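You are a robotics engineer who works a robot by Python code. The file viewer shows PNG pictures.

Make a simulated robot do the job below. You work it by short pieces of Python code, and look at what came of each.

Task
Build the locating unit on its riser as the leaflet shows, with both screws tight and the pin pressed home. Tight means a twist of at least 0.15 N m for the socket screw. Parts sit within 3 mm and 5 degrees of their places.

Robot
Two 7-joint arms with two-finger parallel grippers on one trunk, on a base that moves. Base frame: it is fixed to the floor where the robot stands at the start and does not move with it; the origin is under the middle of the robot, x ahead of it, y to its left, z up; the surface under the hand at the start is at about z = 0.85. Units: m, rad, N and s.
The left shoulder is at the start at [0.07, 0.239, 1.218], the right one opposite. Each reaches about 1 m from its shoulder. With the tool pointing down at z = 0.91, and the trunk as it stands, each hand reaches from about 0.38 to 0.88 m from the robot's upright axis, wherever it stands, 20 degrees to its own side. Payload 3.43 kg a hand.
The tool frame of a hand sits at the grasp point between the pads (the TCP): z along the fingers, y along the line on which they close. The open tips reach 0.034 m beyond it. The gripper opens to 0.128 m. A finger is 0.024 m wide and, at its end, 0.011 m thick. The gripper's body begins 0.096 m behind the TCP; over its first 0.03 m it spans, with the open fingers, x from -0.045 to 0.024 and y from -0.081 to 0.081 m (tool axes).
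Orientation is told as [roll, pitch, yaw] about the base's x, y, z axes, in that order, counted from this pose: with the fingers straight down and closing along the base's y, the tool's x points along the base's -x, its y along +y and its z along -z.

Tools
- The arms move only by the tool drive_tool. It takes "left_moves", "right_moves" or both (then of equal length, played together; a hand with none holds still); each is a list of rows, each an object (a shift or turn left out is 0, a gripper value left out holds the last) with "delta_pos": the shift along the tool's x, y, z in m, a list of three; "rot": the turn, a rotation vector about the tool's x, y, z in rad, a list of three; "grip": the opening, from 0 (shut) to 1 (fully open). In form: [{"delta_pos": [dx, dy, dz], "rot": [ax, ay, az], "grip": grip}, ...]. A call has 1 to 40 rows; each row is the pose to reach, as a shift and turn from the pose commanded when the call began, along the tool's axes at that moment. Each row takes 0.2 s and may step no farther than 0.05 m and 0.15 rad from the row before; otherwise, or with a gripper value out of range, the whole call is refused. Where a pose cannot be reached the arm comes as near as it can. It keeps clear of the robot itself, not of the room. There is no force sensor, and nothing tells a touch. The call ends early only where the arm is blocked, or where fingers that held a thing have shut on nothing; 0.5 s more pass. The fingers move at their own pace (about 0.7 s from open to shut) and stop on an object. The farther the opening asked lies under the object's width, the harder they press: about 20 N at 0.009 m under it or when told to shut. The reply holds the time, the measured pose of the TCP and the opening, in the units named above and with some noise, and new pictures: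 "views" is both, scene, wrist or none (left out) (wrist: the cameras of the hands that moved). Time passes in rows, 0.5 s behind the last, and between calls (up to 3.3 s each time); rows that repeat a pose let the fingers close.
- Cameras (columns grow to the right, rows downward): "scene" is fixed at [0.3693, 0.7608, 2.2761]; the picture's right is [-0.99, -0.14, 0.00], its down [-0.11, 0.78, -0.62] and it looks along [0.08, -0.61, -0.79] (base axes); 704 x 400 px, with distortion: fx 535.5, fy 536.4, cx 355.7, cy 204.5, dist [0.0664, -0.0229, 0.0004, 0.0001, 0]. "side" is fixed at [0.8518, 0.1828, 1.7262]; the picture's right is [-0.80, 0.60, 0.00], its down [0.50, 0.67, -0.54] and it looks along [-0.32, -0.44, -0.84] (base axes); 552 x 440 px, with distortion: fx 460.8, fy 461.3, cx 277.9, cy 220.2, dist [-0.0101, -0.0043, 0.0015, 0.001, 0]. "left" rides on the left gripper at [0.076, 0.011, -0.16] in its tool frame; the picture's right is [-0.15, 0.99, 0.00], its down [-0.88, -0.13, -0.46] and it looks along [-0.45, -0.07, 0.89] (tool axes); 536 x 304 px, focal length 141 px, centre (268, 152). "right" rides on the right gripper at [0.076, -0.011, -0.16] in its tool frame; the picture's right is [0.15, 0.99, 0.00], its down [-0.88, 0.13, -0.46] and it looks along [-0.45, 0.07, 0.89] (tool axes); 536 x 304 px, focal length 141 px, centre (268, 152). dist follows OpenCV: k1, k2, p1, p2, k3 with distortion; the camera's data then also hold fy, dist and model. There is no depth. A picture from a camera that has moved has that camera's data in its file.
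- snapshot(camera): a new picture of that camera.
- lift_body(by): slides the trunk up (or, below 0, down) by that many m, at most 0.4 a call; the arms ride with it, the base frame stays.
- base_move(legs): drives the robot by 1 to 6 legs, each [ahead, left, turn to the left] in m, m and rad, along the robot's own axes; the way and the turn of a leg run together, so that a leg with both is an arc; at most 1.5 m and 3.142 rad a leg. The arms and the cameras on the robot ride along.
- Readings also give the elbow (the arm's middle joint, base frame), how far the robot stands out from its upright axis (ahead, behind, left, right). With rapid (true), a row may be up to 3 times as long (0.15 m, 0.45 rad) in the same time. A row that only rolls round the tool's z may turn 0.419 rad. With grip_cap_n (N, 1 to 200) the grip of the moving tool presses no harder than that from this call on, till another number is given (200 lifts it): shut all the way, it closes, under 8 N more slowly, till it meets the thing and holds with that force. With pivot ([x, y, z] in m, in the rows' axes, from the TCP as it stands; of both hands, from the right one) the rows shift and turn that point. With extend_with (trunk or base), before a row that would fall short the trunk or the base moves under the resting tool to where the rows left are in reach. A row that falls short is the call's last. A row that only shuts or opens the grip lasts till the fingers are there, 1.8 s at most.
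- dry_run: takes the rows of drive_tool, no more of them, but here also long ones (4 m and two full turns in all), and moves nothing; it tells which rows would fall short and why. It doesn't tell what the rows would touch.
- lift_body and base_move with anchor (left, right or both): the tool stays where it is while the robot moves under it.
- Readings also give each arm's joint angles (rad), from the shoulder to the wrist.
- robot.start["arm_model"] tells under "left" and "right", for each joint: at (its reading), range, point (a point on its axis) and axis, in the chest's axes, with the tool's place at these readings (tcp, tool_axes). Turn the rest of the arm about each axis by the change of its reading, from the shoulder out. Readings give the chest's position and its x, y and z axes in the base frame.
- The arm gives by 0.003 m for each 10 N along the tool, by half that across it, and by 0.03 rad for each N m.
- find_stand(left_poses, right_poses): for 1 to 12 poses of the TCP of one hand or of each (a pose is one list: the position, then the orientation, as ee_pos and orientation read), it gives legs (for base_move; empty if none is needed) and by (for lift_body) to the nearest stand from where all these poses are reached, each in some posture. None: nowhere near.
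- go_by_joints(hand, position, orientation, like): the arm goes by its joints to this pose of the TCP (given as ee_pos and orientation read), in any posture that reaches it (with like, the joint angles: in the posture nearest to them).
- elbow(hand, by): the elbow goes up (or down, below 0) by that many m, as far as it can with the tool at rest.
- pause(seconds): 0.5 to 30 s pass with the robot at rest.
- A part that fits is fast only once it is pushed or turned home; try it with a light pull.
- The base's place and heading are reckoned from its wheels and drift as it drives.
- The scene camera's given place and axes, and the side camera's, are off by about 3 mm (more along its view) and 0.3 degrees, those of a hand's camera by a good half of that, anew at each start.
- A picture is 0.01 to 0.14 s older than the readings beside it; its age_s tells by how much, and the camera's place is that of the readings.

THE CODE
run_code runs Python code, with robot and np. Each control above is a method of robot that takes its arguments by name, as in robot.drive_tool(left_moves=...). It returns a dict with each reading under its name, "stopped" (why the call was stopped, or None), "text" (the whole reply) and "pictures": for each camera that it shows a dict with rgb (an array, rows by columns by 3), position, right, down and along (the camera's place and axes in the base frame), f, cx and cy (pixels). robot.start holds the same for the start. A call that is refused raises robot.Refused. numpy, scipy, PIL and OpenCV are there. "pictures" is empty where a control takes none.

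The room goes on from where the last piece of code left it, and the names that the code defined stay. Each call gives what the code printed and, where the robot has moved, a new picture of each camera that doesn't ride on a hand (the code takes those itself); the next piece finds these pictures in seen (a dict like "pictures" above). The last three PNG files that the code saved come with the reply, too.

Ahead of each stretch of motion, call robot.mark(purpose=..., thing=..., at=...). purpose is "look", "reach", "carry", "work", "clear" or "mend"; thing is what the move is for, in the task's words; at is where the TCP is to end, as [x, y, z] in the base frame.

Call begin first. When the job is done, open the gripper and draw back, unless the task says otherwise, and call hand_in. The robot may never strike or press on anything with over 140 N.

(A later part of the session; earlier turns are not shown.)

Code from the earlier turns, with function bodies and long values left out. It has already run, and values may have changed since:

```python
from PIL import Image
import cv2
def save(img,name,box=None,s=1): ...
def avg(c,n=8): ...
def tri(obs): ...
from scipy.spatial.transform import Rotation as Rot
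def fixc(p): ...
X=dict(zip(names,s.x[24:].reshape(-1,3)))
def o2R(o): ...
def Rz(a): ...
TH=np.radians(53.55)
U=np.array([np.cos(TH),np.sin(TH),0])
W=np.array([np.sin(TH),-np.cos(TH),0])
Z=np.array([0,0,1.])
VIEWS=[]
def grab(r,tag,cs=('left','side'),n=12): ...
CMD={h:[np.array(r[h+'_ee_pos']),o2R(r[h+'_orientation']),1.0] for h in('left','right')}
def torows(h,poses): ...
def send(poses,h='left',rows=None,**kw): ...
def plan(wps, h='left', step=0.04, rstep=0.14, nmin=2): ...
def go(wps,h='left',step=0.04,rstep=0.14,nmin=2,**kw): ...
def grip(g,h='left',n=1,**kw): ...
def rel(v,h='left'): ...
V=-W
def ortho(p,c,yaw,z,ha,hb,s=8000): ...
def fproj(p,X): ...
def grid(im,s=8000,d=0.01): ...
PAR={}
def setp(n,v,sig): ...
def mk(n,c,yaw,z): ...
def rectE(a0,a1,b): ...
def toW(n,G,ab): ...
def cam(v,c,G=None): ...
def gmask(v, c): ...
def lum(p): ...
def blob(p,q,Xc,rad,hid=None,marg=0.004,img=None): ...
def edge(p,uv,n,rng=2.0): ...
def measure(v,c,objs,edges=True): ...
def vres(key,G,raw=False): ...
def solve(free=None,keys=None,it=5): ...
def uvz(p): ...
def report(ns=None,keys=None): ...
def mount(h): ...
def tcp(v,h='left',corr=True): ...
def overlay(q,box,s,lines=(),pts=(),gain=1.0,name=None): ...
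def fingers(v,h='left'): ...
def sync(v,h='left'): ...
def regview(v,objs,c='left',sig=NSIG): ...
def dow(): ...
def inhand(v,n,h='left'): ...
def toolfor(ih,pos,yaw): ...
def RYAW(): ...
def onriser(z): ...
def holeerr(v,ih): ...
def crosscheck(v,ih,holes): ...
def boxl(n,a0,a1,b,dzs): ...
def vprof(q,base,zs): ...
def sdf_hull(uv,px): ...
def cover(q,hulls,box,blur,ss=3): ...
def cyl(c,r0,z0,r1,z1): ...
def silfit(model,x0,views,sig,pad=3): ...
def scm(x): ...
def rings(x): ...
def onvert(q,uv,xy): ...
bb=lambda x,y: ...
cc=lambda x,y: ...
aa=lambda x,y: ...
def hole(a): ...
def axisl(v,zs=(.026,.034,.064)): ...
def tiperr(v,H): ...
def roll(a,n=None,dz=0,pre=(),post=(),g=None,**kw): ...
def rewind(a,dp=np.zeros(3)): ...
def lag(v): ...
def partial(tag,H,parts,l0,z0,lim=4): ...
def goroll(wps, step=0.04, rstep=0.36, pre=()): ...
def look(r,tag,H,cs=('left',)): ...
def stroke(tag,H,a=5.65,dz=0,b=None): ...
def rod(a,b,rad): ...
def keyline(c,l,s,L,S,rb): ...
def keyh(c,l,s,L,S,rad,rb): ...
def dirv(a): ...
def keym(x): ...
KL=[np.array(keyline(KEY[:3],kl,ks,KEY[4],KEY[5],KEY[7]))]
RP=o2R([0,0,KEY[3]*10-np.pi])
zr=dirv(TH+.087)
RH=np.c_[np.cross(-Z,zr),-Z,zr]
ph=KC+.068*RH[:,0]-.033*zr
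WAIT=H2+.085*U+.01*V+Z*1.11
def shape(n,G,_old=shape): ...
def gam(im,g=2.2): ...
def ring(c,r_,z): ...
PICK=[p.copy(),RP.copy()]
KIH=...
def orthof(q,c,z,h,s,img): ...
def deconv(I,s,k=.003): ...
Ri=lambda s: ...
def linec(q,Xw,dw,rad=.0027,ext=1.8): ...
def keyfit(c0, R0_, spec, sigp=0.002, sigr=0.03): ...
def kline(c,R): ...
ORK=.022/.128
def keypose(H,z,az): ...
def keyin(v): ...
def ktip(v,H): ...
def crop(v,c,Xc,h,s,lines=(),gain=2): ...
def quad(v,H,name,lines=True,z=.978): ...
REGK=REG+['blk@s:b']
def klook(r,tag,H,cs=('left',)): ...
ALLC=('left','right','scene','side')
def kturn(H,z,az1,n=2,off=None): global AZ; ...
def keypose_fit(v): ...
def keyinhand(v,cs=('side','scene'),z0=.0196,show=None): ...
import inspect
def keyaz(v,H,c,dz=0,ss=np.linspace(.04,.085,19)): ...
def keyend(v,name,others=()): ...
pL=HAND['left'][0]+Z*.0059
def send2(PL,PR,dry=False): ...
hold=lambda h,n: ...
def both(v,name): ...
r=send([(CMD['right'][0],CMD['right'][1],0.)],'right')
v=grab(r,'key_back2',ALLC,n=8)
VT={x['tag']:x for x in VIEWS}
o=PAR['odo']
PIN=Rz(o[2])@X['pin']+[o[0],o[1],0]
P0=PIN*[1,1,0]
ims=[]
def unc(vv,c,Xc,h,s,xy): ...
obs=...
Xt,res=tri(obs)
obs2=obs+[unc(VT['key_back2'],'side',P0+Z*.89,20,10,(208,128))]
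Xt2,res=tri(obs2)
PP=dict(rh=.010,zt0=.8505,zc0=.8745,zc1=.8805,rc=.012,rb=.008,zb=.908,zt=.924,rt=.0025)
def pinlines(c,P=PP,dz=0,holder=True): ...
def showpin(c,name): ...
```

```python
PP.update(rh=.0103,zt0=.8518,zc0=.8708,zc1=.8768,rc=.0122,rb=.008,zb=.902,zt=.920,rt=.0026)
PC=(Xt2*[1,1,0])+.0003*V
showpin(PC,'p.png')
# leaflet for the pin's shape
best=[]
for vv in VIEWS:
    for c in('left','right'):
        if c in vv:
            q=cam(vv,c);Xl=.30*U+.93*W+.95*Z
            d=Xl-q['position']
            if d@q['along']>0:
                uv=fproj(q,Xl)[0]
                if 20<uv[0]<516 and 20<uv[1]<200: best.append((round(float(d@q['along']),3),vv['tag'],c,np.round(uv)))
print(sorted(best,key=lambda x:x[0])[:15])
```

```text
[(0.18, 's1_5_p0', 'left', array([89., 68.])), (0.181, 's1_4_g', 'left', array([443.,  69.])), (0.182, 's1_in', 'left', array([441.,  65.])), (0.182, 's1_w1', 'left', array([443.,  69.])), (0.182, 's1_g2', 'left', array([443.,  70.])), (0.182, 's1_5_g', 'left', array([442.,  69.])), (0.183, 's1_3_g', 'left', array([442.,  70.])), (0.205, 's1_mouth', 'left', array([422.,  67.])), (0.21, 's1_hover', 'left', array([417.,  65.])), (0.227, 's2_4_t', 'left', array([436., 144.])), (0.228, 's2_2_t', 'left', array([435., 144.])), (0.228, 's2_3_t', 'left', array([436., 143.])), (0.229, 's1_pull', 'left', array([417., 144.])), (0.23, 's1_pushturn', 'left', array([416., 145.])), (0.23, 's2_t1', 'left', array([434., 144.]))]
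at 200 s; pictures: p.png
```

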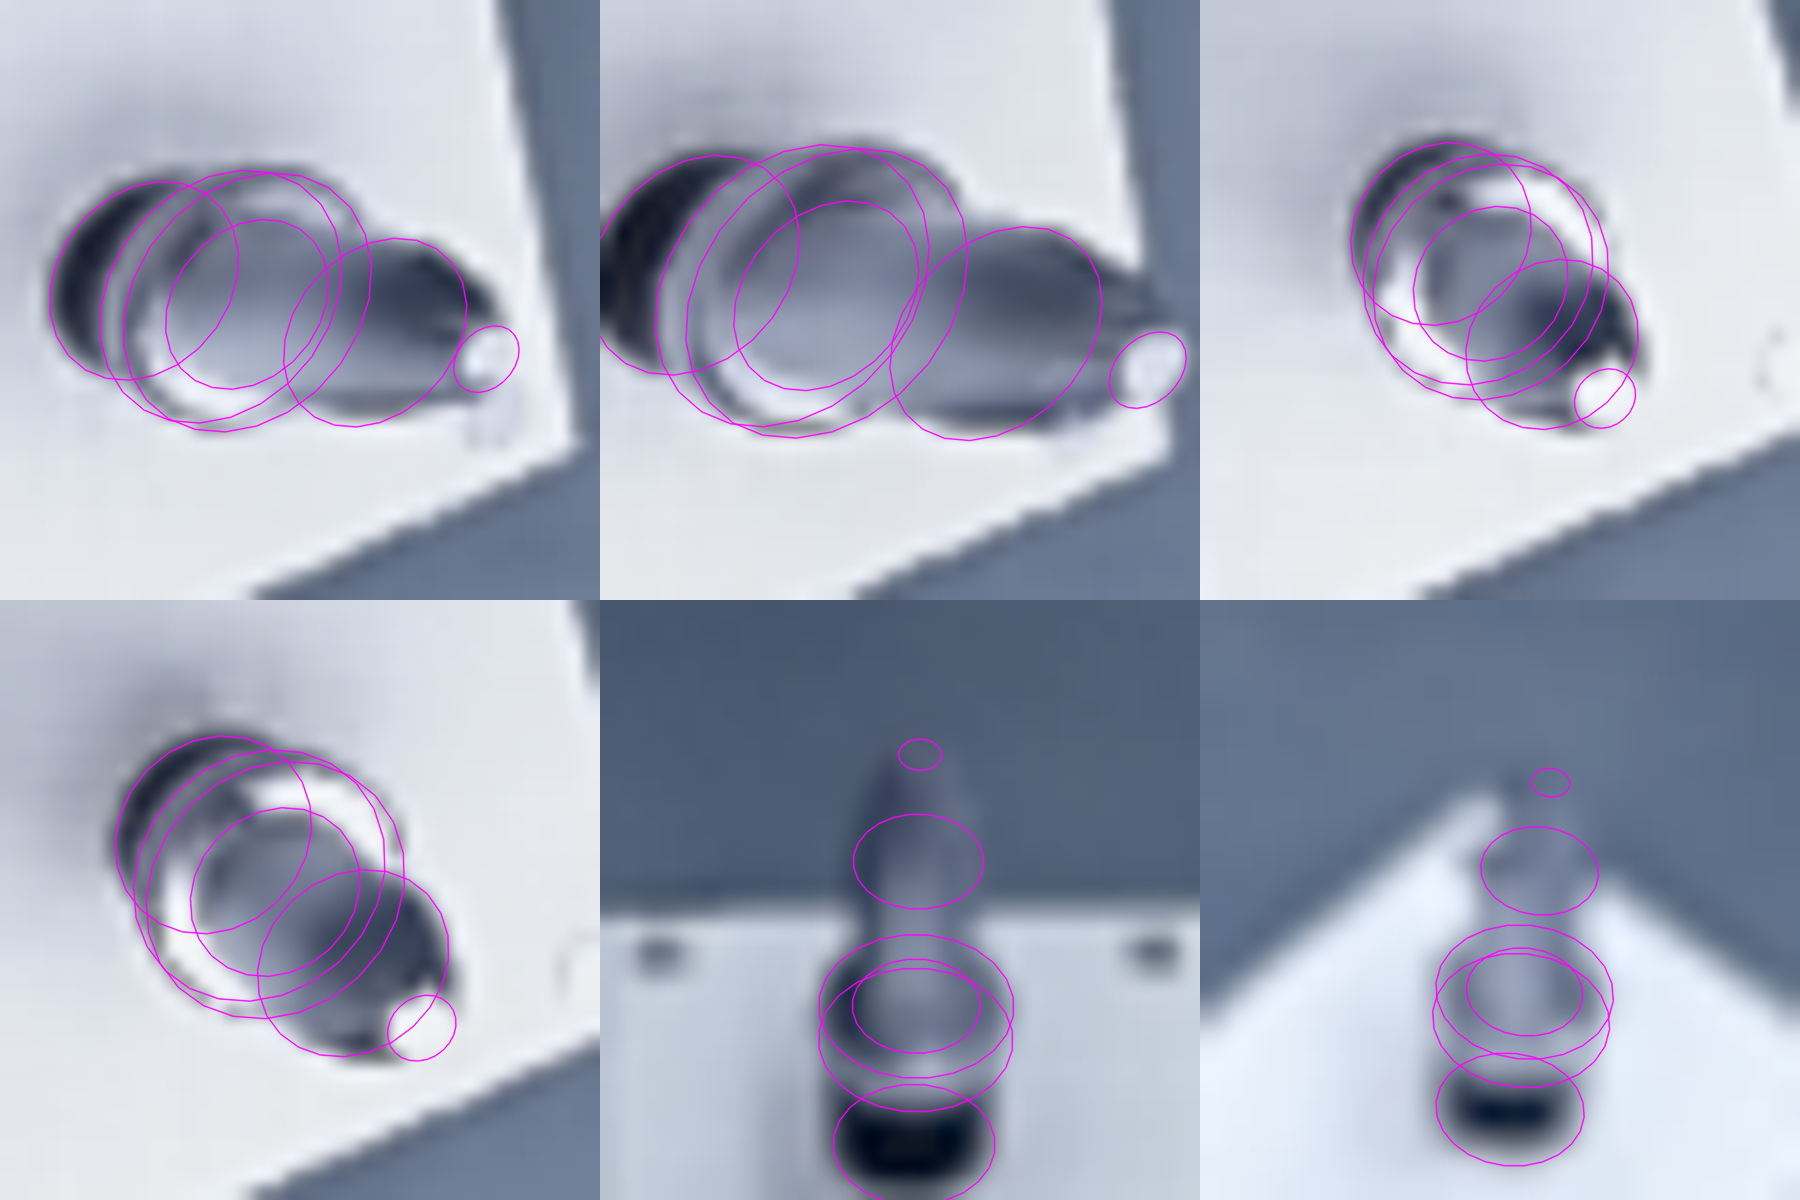

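```python
PC=(Xt2*[1,1,0])-.0001*V
OPIN=.034/.128
rvv=Rot.from_matrix(RP.T@RH).as_rotvec();R60=RP@Rot.from_rotvec(.6*rvv).as_matrix()
m2=ph-.085*zr;m2[2]=1.05
gL=CMD['left'][2];CMD['left'][2]=OPIN
PL=[tuple(CMD['left'])]+plan([(pL+Z*.026,None,None),(WAIT,None,None)],'left',step=.03);CMD['left'][2]=gL
PR=hold('right',4)+plan([(m2,R60,0.),(PICK[0]+Z*.06,RP,0.),(PICK[0]+Z*.010,RP,0.)],'right',step=.04)
print(len(PL),len(PR))
for i,(p,R,g) in enumerate(PR):
    k=KIH@R.T+p;l=PL[min(i,len(PL)-1)]
    print(i,uvz(p),'corner',uvz(k[3]),'tip',uvz(k[-1]),'end',uvz(k[0]),'| Ltip',uvz(l[0]-Z*.0357))
print(send2(PL,PR,dry=True)['text'][:600])
```

```text
7 24
0 [  96.88 -790.49 1055.  ] corner [ 123.65 -721.73 1051.08] tip [ 123.51 -720.4  1022.95] end [ 131.17 -810.85 1055.27] | Ltip [ 119.82 -725.9  1041.88]
1 [  96.88 -790.49 1055.  ] corner [ 123.65 -721.73 1051.08] tip [ 123.51 -720.4  1022.95] end [ 131.17 -810.85 1055.27] | Ltip [ 119.82 -725.9  1055.42]
2 [  96.88 -790.49 1055.  ] corner [ 123.65 -721.73 1051.08] tip [ 123.51 -720.4  1022.95] end [ 131.17 -810.85 1055.27] | Ltip [ 120.27 -725.82 1068.76]
3 [  96.88 -790.49 1055.  ] corner [ 123.65 -721.73 1051.08] tip [ 123.51 -720.4  1022.95] end [ 131.17 -810.85 1055.27] | Ltip [ 132.77 -723.57 1071.86]
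4 [  90.04 -790.86 1054.98] corner [ 115.24 -721.69 1048.65] tip [ 114.19 -721.03 1020.51] end [ 124.73 -810.52 1054.63] | Ltip [ 160.26 -718.62 1073.63]
5 [  76.41 -791.54 1054.81] corner [  98.23 -721.81 1043.78] tip [  95.42 -722.53 1015.77] end [ 111.8  -809.81 1053.15] | Ltip [ 191.05 -713.08 1074.23]
6 [  59.95 -792.32 1054.38] corner [  77.13 -722.4  1037.77] tip [  72.23 -724.93 1010.16] end [  96.03 -808.92 1050.93] | Ltip [ 208.85 -709.88 1074.3 ]
7 [  44.8  -793.14 1053.73] corner [  56.91 -723.58 1031.93] tip [  50.05 -728.   1004.97] end [  81.34 -808.14 1048.35] | Ltip [ 208.85 -709.88 1074.3 ]
8 [  31.66 -794.09 1052.88] corner [  38.36 -725.46 1026.33] tip [  29.69 -731.81 1000.3 ] end [  68.43 -807.6  1045.45] | Ltip [ 208.85 -709.88 1074.3 ]
9 [  21.24 -795.3  1051.85] corner [  22.23 -728.14 1021.06] tip [  11.95 -736.45  996.2 ] end [  58.   -807.43 1042.29] | Ltip [ 208.85 -709.88 1074.3 ]
10 [  14.26 -796.87 1050.67] corner [   9.31 -731.7  1016.2 ] tip [  -2.39 -741.97  992.73] end [  50.77 -807.75 1038.9 ] | Ltip [ 208.85 -709.88 1074.3 ]
11 [  10.92 -798.86 1049.13] corner [  -0.24 -736.24 1011.51] tip [ -13.17 -748.49  989.7 ] end [  46.93 -808.61 1035.07] | Ltip [ 208.85 -709.88 1074.3 ]
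12 [   8.42 -800.91 1045.72] corner [  -9.9  -741.8  1005.34] tip [ -23.93 -756.25  985.66] end [  43.58 -809.59 1029.03] | Ltip [ 208.85 -709.88 1074.3 ]
13 [   6.21 -802.92 1040.27] corner [ -19.94 -748.32  997.9 ] tip [ -34.8  -765.08  980.82] end [  40.1  -810.69 1020.74] | Ltip [ 208.85 -709.88 1074.3 ]
14 [   4.28 -804.85 1032.89] corner [ -29.84 -755.59  989.66] tip [ -45.11 -774.56  975.52] end [  36.49 -812.   1010.5 ] | Ltip [ 208.85 -709.88 1074.3 ]
15 [   2.63 -806.65 1023.68] corner [ -39.07 -763.24  980.83] tip [ -54.29 -784.2   969.8 ] end [  32.86 -813.52  998.6 ] | Ltip [ 208.85 -709.88 1074.3 ]
16 [   1.26 -808.27 1012.77] corner [ -47.17 -770.81  971.4 ] tip [ -61.94 -793.43  963.43] end [  29.34 -815.18  985.32] | Ltip [ 208.85 -709.88 1074.3 ]
17 [   0.16 -809.67 1000.24] corner [ -53.83 -777.79  961.13] tip [ -67.84 -801.67  955.96] end [  26.13 -816.89  970.87] | Ltip [ 208.85 -709.88 1074.3 ]
18 [  -0.67 -810.8   986.22] corner [ -58.88 -783.7   949.65] tip [ -72.02 -808.45  946.82] end [  23.43 -818.46  955.4 ] | Ltip [ 208.85 -709.88 1074.3 ]
19 [  -1.23 -811.61  970.81] corner [ -62.3  -788.09  936.5 ] tip [ -74.65 -813.38  935.38] end [  21.43 -819.71  939.02] | Ltip [ 208.85 -709.88 1074.3 ]
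20 [  -1.53 -812.06  954.13] corner [ -64.11 -790.59  921.23] tip [ -75.95 -816.14  921.08] end [  20.3  -820.45  921.83] | Ltip [ 208.85 -709.88 1074.3 ]
21 [  -1.57 -812.14  934.29] corner [ -64.42 -791.03  901.65] tip [ -76.17 -816.62  901.68] end [  20.1  -820.59  901.91] | Ltip [ 208.85 -709.88 1074.3 ]
22 [  -1.57 -812.14  907.61] corner [ -64.42 -791.03  874.97] tip [ -76.17 -816.62  875.  ] end [  20.1  -820.59  875.23] | Ltip [ 208.85 -709.88 1074.3 ]
23 [  -1.57 -812.14  893.4 ] corner [ -64.42 -791.03  860.76] tip [ -76.17 -816.62  860.79] end [  20.1  -820.59  861.02] | Ltip [ 208.85 -709.88 1074.3 ]
every row is in reach
at 200 s; pictures: scene, side
```

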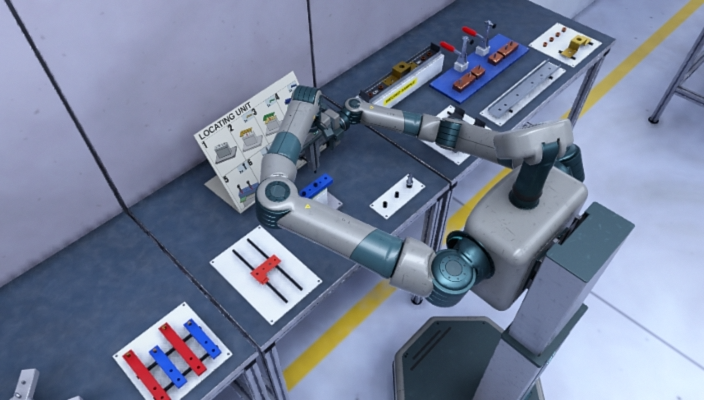

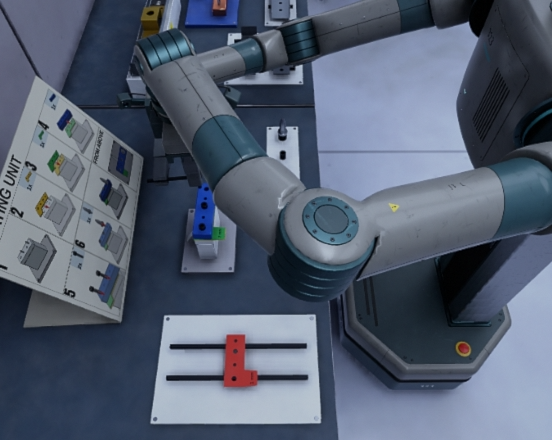

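```python
robot.mark(purpose='clear',thing='hex key',at=[float(x) for x in WAIT])
r=send(PL[:1]);print(r['right_grip_width'])
assert r['left_grip_width']>.025 and r['right_grip_width']>.005
robot.mark(purpose='carry',thing='hex key',at=[float(x) for x in PICK[0]])
r=send2(PL[1:],PR[1:])
v=grab(r,'key_over',ALLC,n=10);regview(v,['rbase','stray','blk@s:b'],'right');regview(v,REGK)
VT={x['tag']:x for x in VIEWS}
def keyr(vs,name):
    ims=[]
    for vv in vs:
        t,R=tcp(vv,'right');k=KIH@R.T+t;print(vv['tag'],uvz(t),uvz(vv['r']['right_ee_pos']))
        ims.append(np.hstack([crop(vv,cc,k[:2].mean(0),h,s,[k,KL]) if cc in vv else np.zeros((600,600,3),np.uint8) for cc,h,s in(('right',50,6),('side',30,10),('scene',25,12))]))
    Image.fromarray(np.vstack(ims)).save(name)
keyr([v,VT['grip_key']],'k.png')
```

```text
t 200.4 stop None pos [0.6562, -0.3348, 1.0774] err(u,w,z)mm [ 0.7  0.8 -0.2] rot mrad [4.2 0.3 0.5] grip 0.0346 q7 -2.011
0.006
left t 206.0 stop None err uvz [ 2.29  0.19 -1.2 ] rot [2.5 1.4 0.5] grip 0.0346 q7 -2.096
right t 206.0 stop None err uvz [ 0.47  1.01 -0.5 ] rot [-1.2 -1.9 -2.8] grip 0.006 q7 -0.344
key_over [  -1.95 -811.44  892.82] [  -1.1  -811.13  892.9 ]
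Traceback (most recent call last):
  File "code98", line 12, in keyr
    ims.append(np.hstack([crop(vv,cc,k[:2].mean(0),h,s,[k,KL]) if cc in vv else np.zeros((600,600,3),np.uint8) for cc,h,s in(('right',50,6),('side',30,10),('scene',25,12))]))
                          ~~~~^^^^^^^^^^^^^^^^^^^^^^^^^^^^^^^^
  File "code69", line 22, in crop
    q=cam(v,c);u_=fproj(q,Xc)[0].astype(int);return overlay(q,(u_[0]-h,u_[1]-h,u_[0]+h,u_[1]+h),s,lines,gain=gain)
                                                    ~~~~~~~^^^^^^^^^^^^^^^^^^^^^^^^^^^^^^^^^^^^^^^^^^^^^^^^^^^^^^^
  File "code12", line 13, in overlay
    for L in lines: cv2.polylines(im,[f(L)],False,(255,0,255),1,cv2.LINE_AA,4)
                                      ~^^^
  File "code12", line 12, in <lambda>
    f=lambda Xw:np.round(((fproj(q,np.array(Xw))+.5-box[:2])*s-.5)*16).astype(np.int32)
                           ~~~~~~~~~~~~~~~~~~~~~~~~^~~~~~~~
ValueError: operands could not be broadcast together with shapes (1,6) (2,)
at 206 s; pictures: scene, side
```

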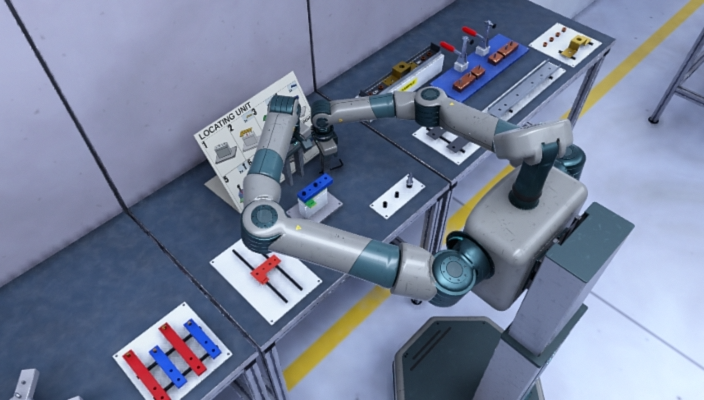

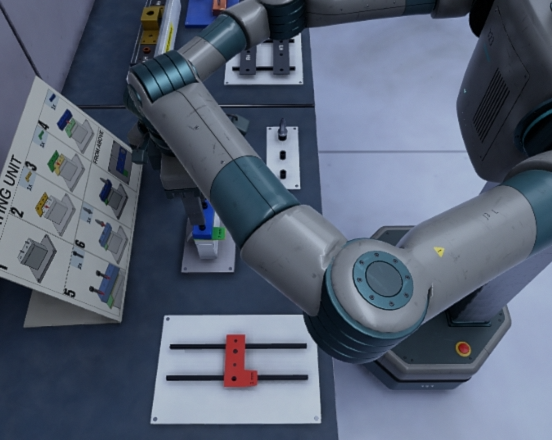

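```python
print(type(KL),np.shape(KL))
KL0=np.array(KL).reshape(-1,3)
def keyr(vs,name):
    ims=[]
    for vv in vs:
        t,R=tcp(vv,'right');k=KIH@R.T+t;print(vv['tag'],uvz(t),uvz(vv['r']['right_ee_pos']))
        ims.append(np.hstack([crop(vv,cc,KL0[:2].mean(0),h,s,[k,KL0]) if cc in vv else np.zeros((600,600,3),np.uint8) for cc,h,s in(('right',50,6),('left',30,10),('scene',25,12))]))
    Image.fromarray(np.vstack(ims)).save(name)
keyr([v,VT['grip_key']],'k.png')
```

```text
<class 'list'> (1, 6, 3)
key_over [  -1.95 -811.44  892.82] [  -1.1  -811.13  892.9 ]
grip_key [  -2.21 -812.32  883.8 ] [  -1.48 -813.15  882.4 ]
at 206 s; pictures: k.png
```

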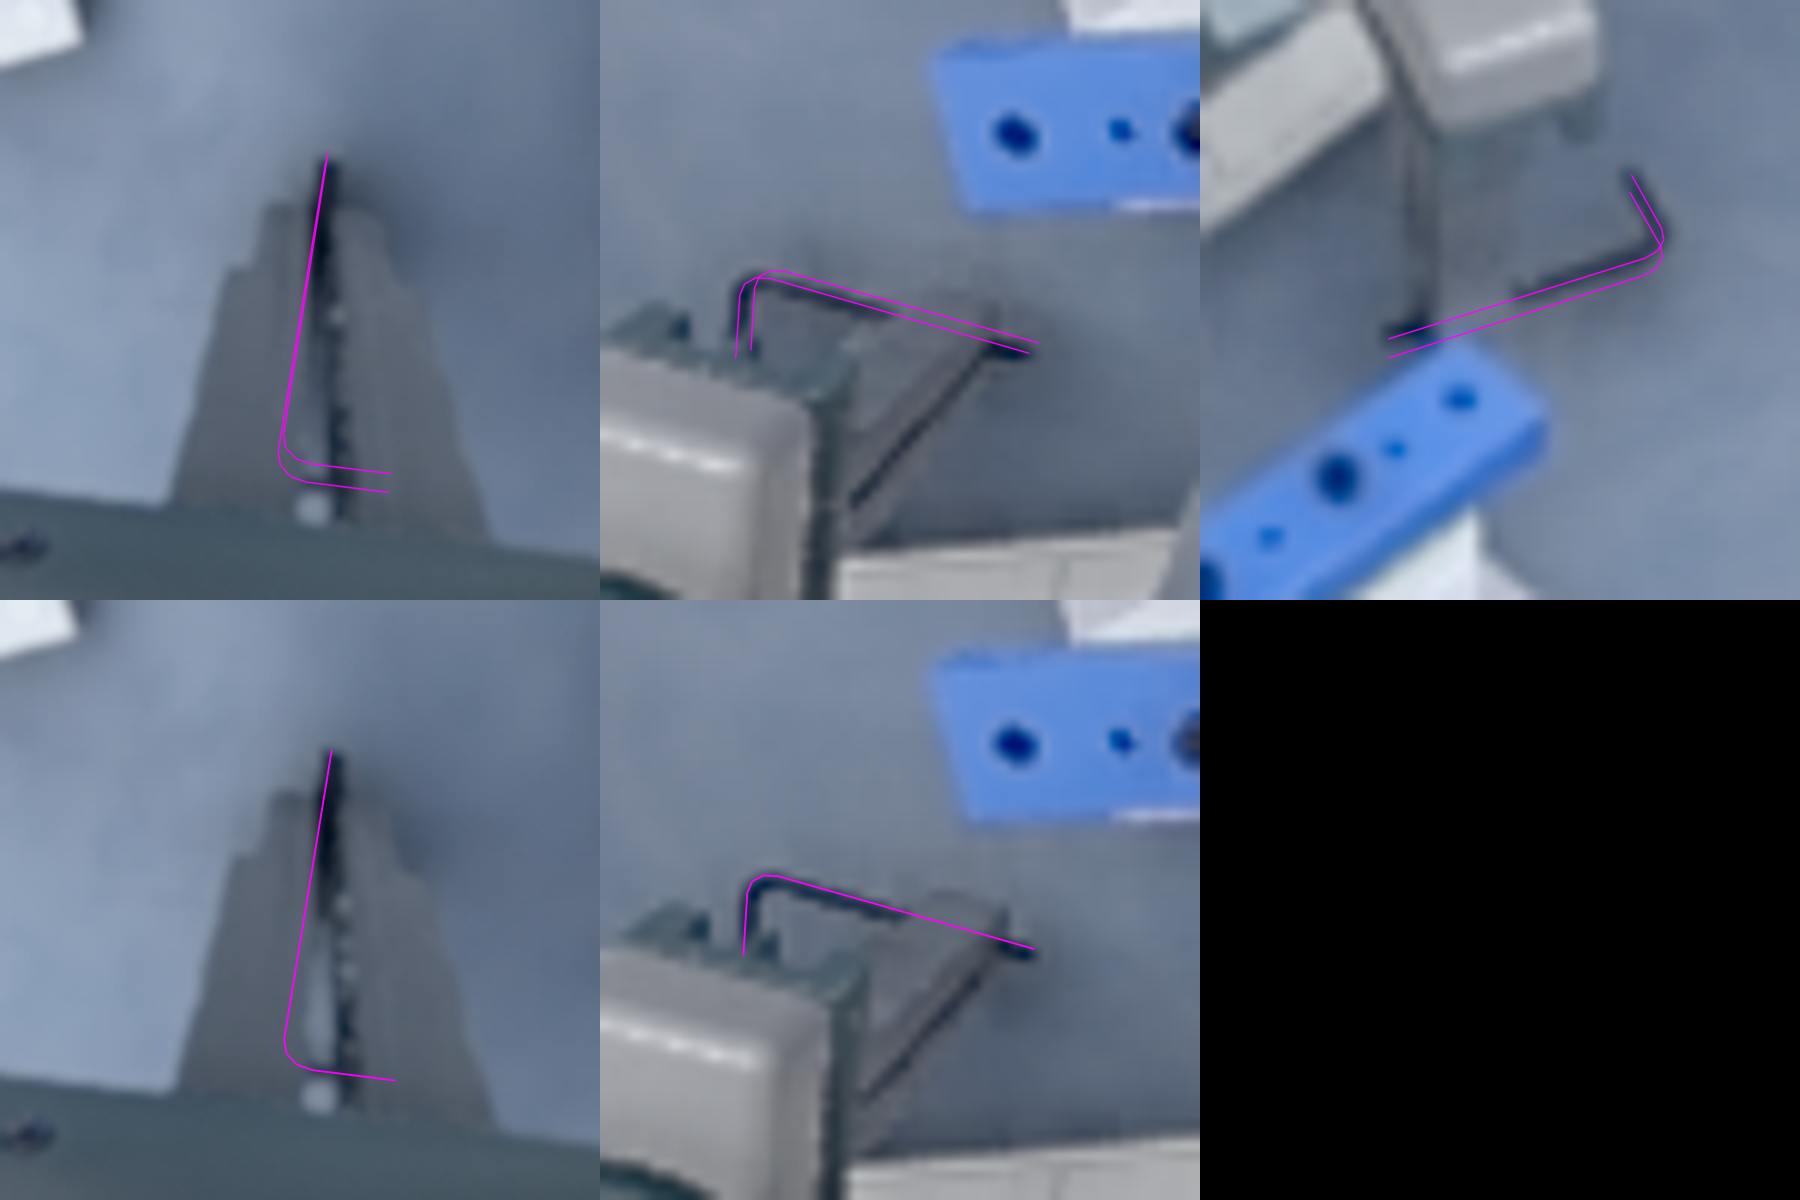

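```python
r=send([(PICK[0]+Z*.004,RP,0.),(PICK[0]-Z*.0002,RP,0.)],'right')
robot.mark(purpose='clear',thing='hex key',at=[float(x) for x in -.43*U-.62*V+1.16*Z])
r=send([(CMD['right'][0],RP,ORK)],'right')
v=grab(r,'key_down',ALLC,n=8);regview(v,['rbase','stray','blk@s:b'],'right');regview(v,REGK)
keyr([v,VT['at_key']],'k.png')
RPIN=o2R([0,0,TH+np.radians(-44)])
PR=plan([(PICK[0]+Z*.07,None,None),(-.12*U-.79*V+1.09*Z,None,None),(-.43*U-.62*V+1.16*Z,None,None)],'right',step=.043)
PL=hold('left',7)+plan([(.02*U-.61*V+1.085*Z,o2R([0,0,TH+np.radians(-62)]),None),(PC+.025*U+Z*1.025,RPIN,None),(PC+Z*.968,RPIN,None)],'left',step=.04)
print(len(PL),len(PR))
for i,l in enumerate(PL): print(i,uvz(l[0]),uvz(PR[min(i,len(PR)-1)][0]),round(np.linalg.norm((l[0]-PR[min(i,len(PR)-1)][0])[:2]),3))
print(send2(PL,PR,dry=True)['text'][:600]);print({k:uvz(x) for k,x in r.items() if 'elbow' in k})
```

```text
t 206.9 stop None pos [0.6527, -0.4837, 0.8851] err(u,w,z)mm [0.3 0.3 1.9] rot mrad [-1.5 -3.3 -2.8] grip 0.006 q7 -0.351
t 207.4 stop None pos [0.6529, -0.4856, 0.8843] err(u,w,z)mm [-1.1  1.5  1.1] rot mrad [-2.  -2.4 -2.8] grip 0.0216 q7 -0.354
key_down [  -2.96 -812.77  884.33] [  -2.7  -813.68  884.3 ]
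at_key [  -2.1  -811.71  884.02] [  -1.26 -812.61  882.4 ]
20 17
0 [ 208.85 -709.88 1110.  ] [  -1.57 -812.14  900.12] 0.234
1 [ 208.85 -709.88 1110.  ] [  -1.57 -812.14  932.58] 0.234
2 [ 208.85 -709.88 1110.  ] [  -3.53 -811.92  968.81] 0.236
3 [ 208.85 -709.88 1110.  ] [ -20.5  -809.82 1004.79] 0.25
4 [ 208.85 -709.88 1110.  ] [ -49.38 -805.6  1038.89] 0.275
5 [ 208.85 -709.88 1110.  ] [ -83.43 -799.38 1067.75] 0.306
6 [ 208.85 -709.88 1110.  ] [-115.91 -791.29 1088.01] 0.335
7 [ 195.02 -701.11 1109.8 ] [-144.73 -781.29 1100.99] 0.349
8 [ 167.25 -684.27 1108.31] [-174.84 -769.14 1113.03] 0.352
9 [ 132.39 -664.5  1104.7 ] [-206.33 -754.86 1124.08] 0.351
10 [  97.44 -646.1  1099.55] [-239.15 -738.46 1133.96] 0.349
11 [  62.47 -629.04 1093.34] [-273.27 -719.98 1142.51] 0.348
12 [  27.55 -613.25 1086.52] [-308.66 -699.42 1149.56] 0.347
13 [  -9.18 -598.02 1078.73] [-345.28 -676.82 1154.93] 0.345
14 [ -49.34 -582.93 1068.26] [-383.09 -652.2  1158.45] 0.341
15 [ -88.28 -569.99 1054.7 ] [-414.18 -631.05 1159.82] 0.332
16 [-121.16 -561.26 1037.7 ] [-430. -620. 1160.] 0.314
17 [-143.79 -558.33 1015.27] [-430. -620. 1160.] 0.293
18 [-156.74 -558.07  985.01] [-430. -620. 1160.] 0.28
19 [-161.64 -558.86  968.  ] [-430. -620. 1160.] 0.275
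every row is in reach
{'left_elbow': array([ 464.44, -487.42, 1303.3 ]), 'right_elbow': array([-227.08, -558.21, 1162.7 ])}
at 207 s; pictures: scene, side, k.png
```

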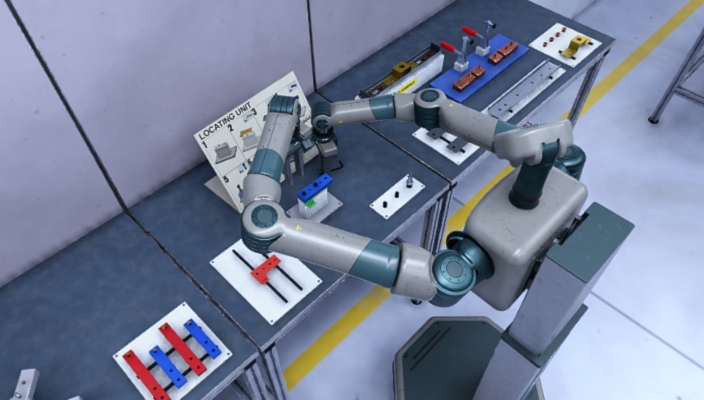

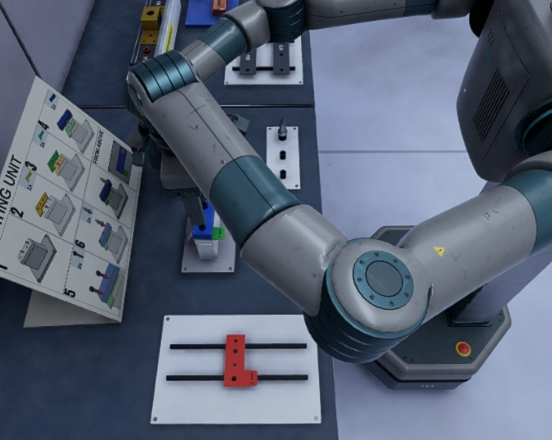

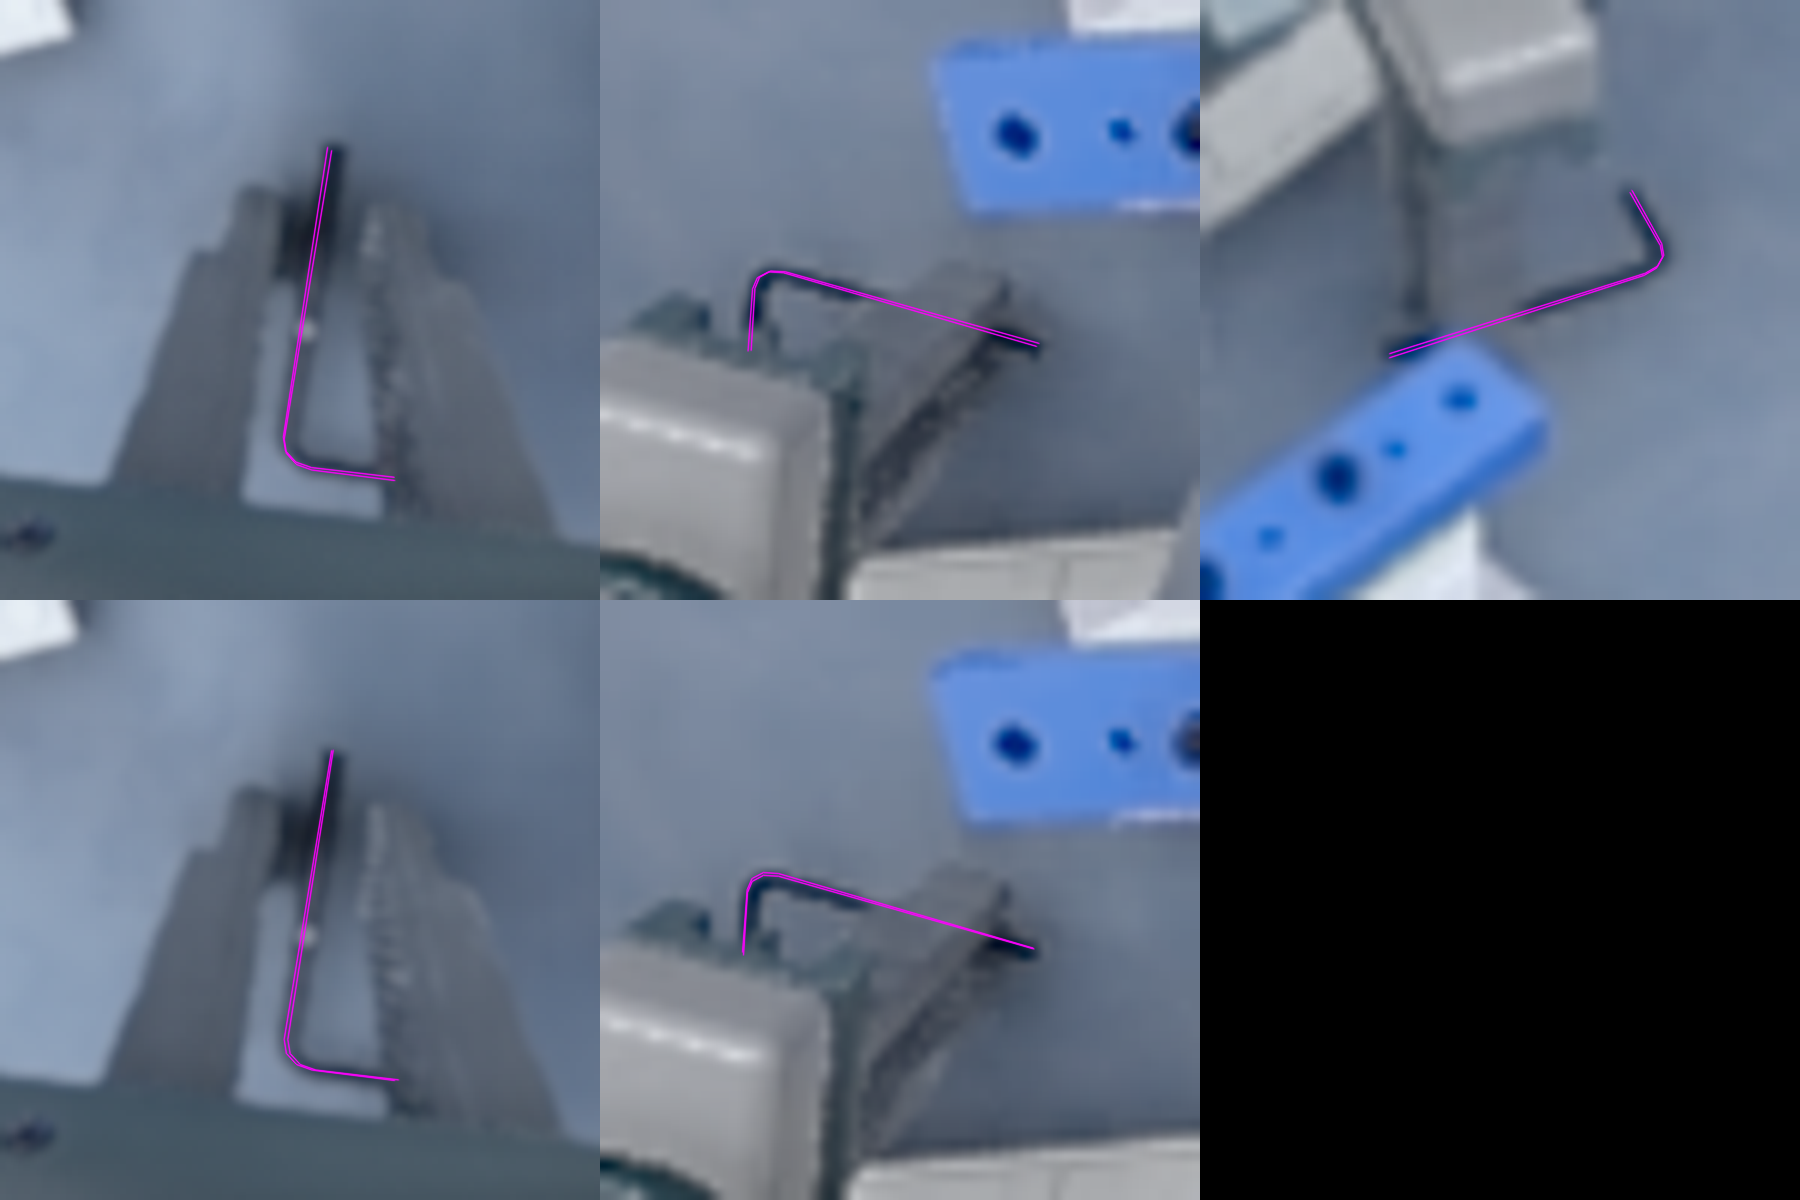

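```python
PR=plan([(PICK[0]+Z*.07,None,None),(-.12*U-.79*V+1.09*Z,None,None),(-.46*U-.60*V+1.16*Z,None,None)],'right',step=.043)
robot.mark(purpose='reach',thing='pin',at=[float(x) for x in PC+Z*.9135])
r=send2(PL,PR)
v=grab(r,'above_pin',ALLC,n=16);regview(v,['stray','rbase']);regview(v,['stray','rbase'],'right')
t,R=tcp(v);print(uvz(t),uvz(t-PC),Rot.from_matrix(R@RPIN.T).as_rotvec()*1e3,PAR['n_above_pinleft'])
def pinview(v,c,name,dz=0,holder=True,extra=()):
    L=pinlines(c,PP,dz,holder)+fingers(v)+list(extra);Xc=c+Z*(.885+dz)
    ims=[[crop(v,cc,Xc,h,s,l,gain=1.6) for cc,h,s in(('left',20,15),('side',20,15),('scene',15,20))] for l in(L,[])]
    Image.fromarray(np.vstack([np.hstack(x) for x in ims])).save(name)
pinview(v,PC,'p.png');save(v['left'],'l.png') if False else None
```

```text
left t 212.8 stop None err uvz [ 1.36 -0.74  0.2 ] rot [-4.6 -2.8 -3.7] grip 0.0346 q7 -0.667
right t 212.8 stop None err uvz [ 1.31  2.25 -2.5 ] rot [-1.5 -3.3 -2.8] grip 0.0219 q7 -0.545
[-161.28 -559.67  967.46] [  0.36  -0.81 967.46] [-4.3204 -2.5326 -2.6551] [ 0.0001  0.001  -0.0001 -0.0009  0.0017 -0.0012]
at 213 s; pictures: scene, side, p.png
```

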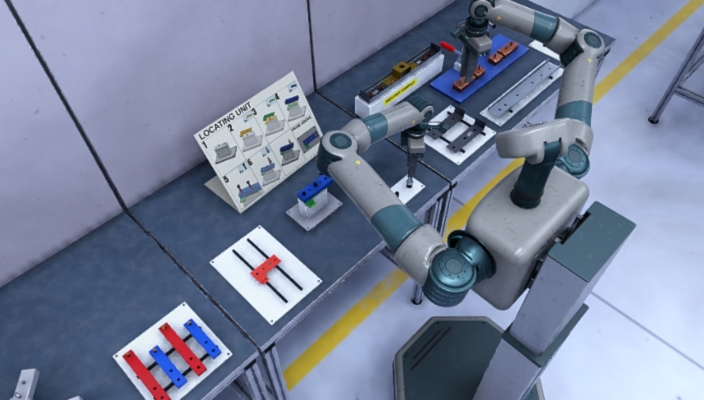

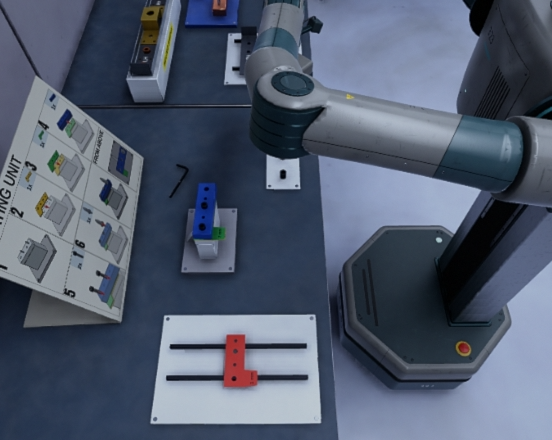

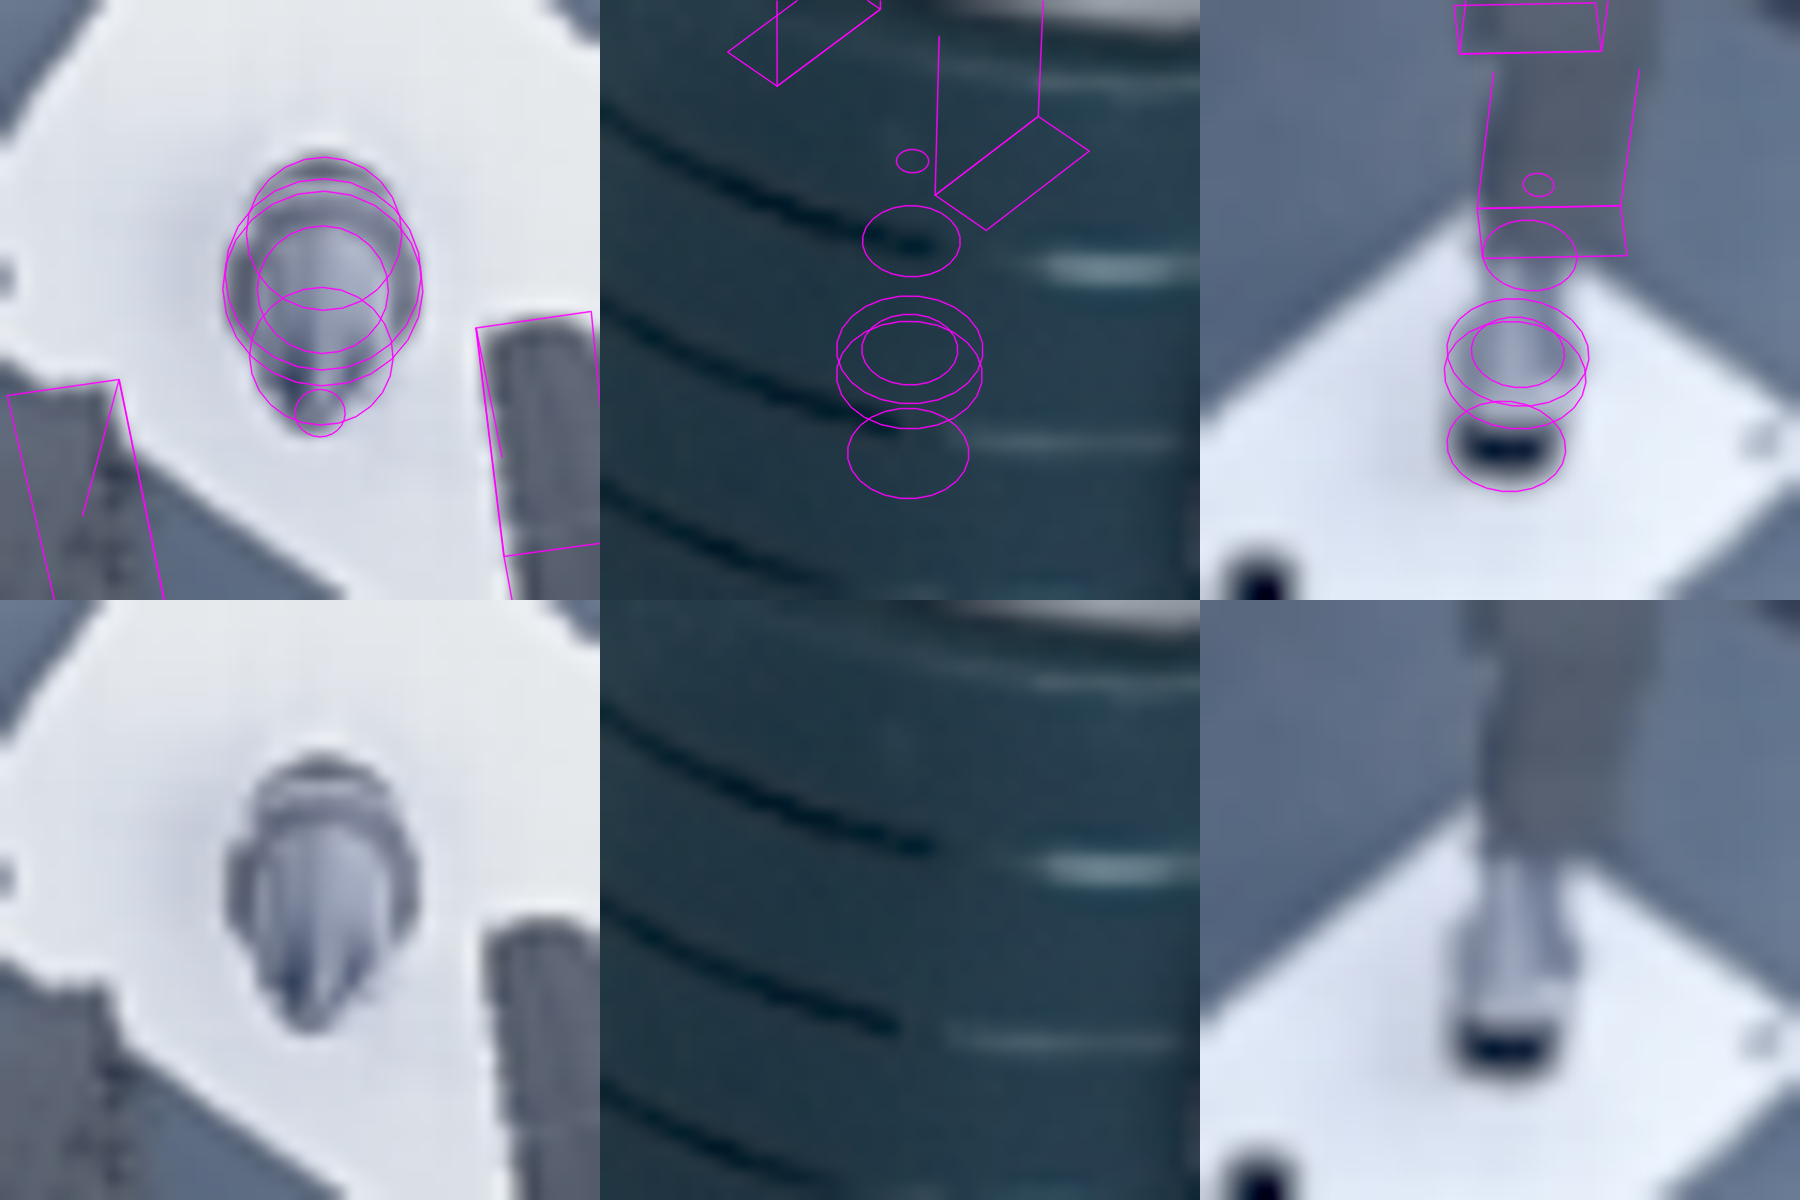

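```python
ps_=fixc(avg('side',16));im=ps_['f32']
src=np.float32([[36,77],[143,157],[122,321],[-45,275]]);dst=np.float32([[1400,0],[1400,1000],[0,1000],[0,0]])
Hm=cv2.getPerspectiveTransform(src,dst);o=cv2.warpPerspective(im,Hm,(1400,1000),flags=cv2.INTER_CUBIC)
Image.fromarray(np.clip(o*1.3,0,255).astype(np.uint8)).save('leaf.png')
q=cam(VT['s1_4_g'],'left');Image.fromarray(np.clip(q['f32'],0,255).astype(np.uint8)).resize((1608,912),Image.BICUBIC).save('l1.png')
q=cam(VT['s2_4_t'],'left');Image.fromarray(np.clip(q['f32'],0,255).astype(np.uint8)).resize((1608,912),Image.BICUBIC).save('l2.png')
```

```text
at 213 s; pictures: leaf.png, l1.png, l2.png
```

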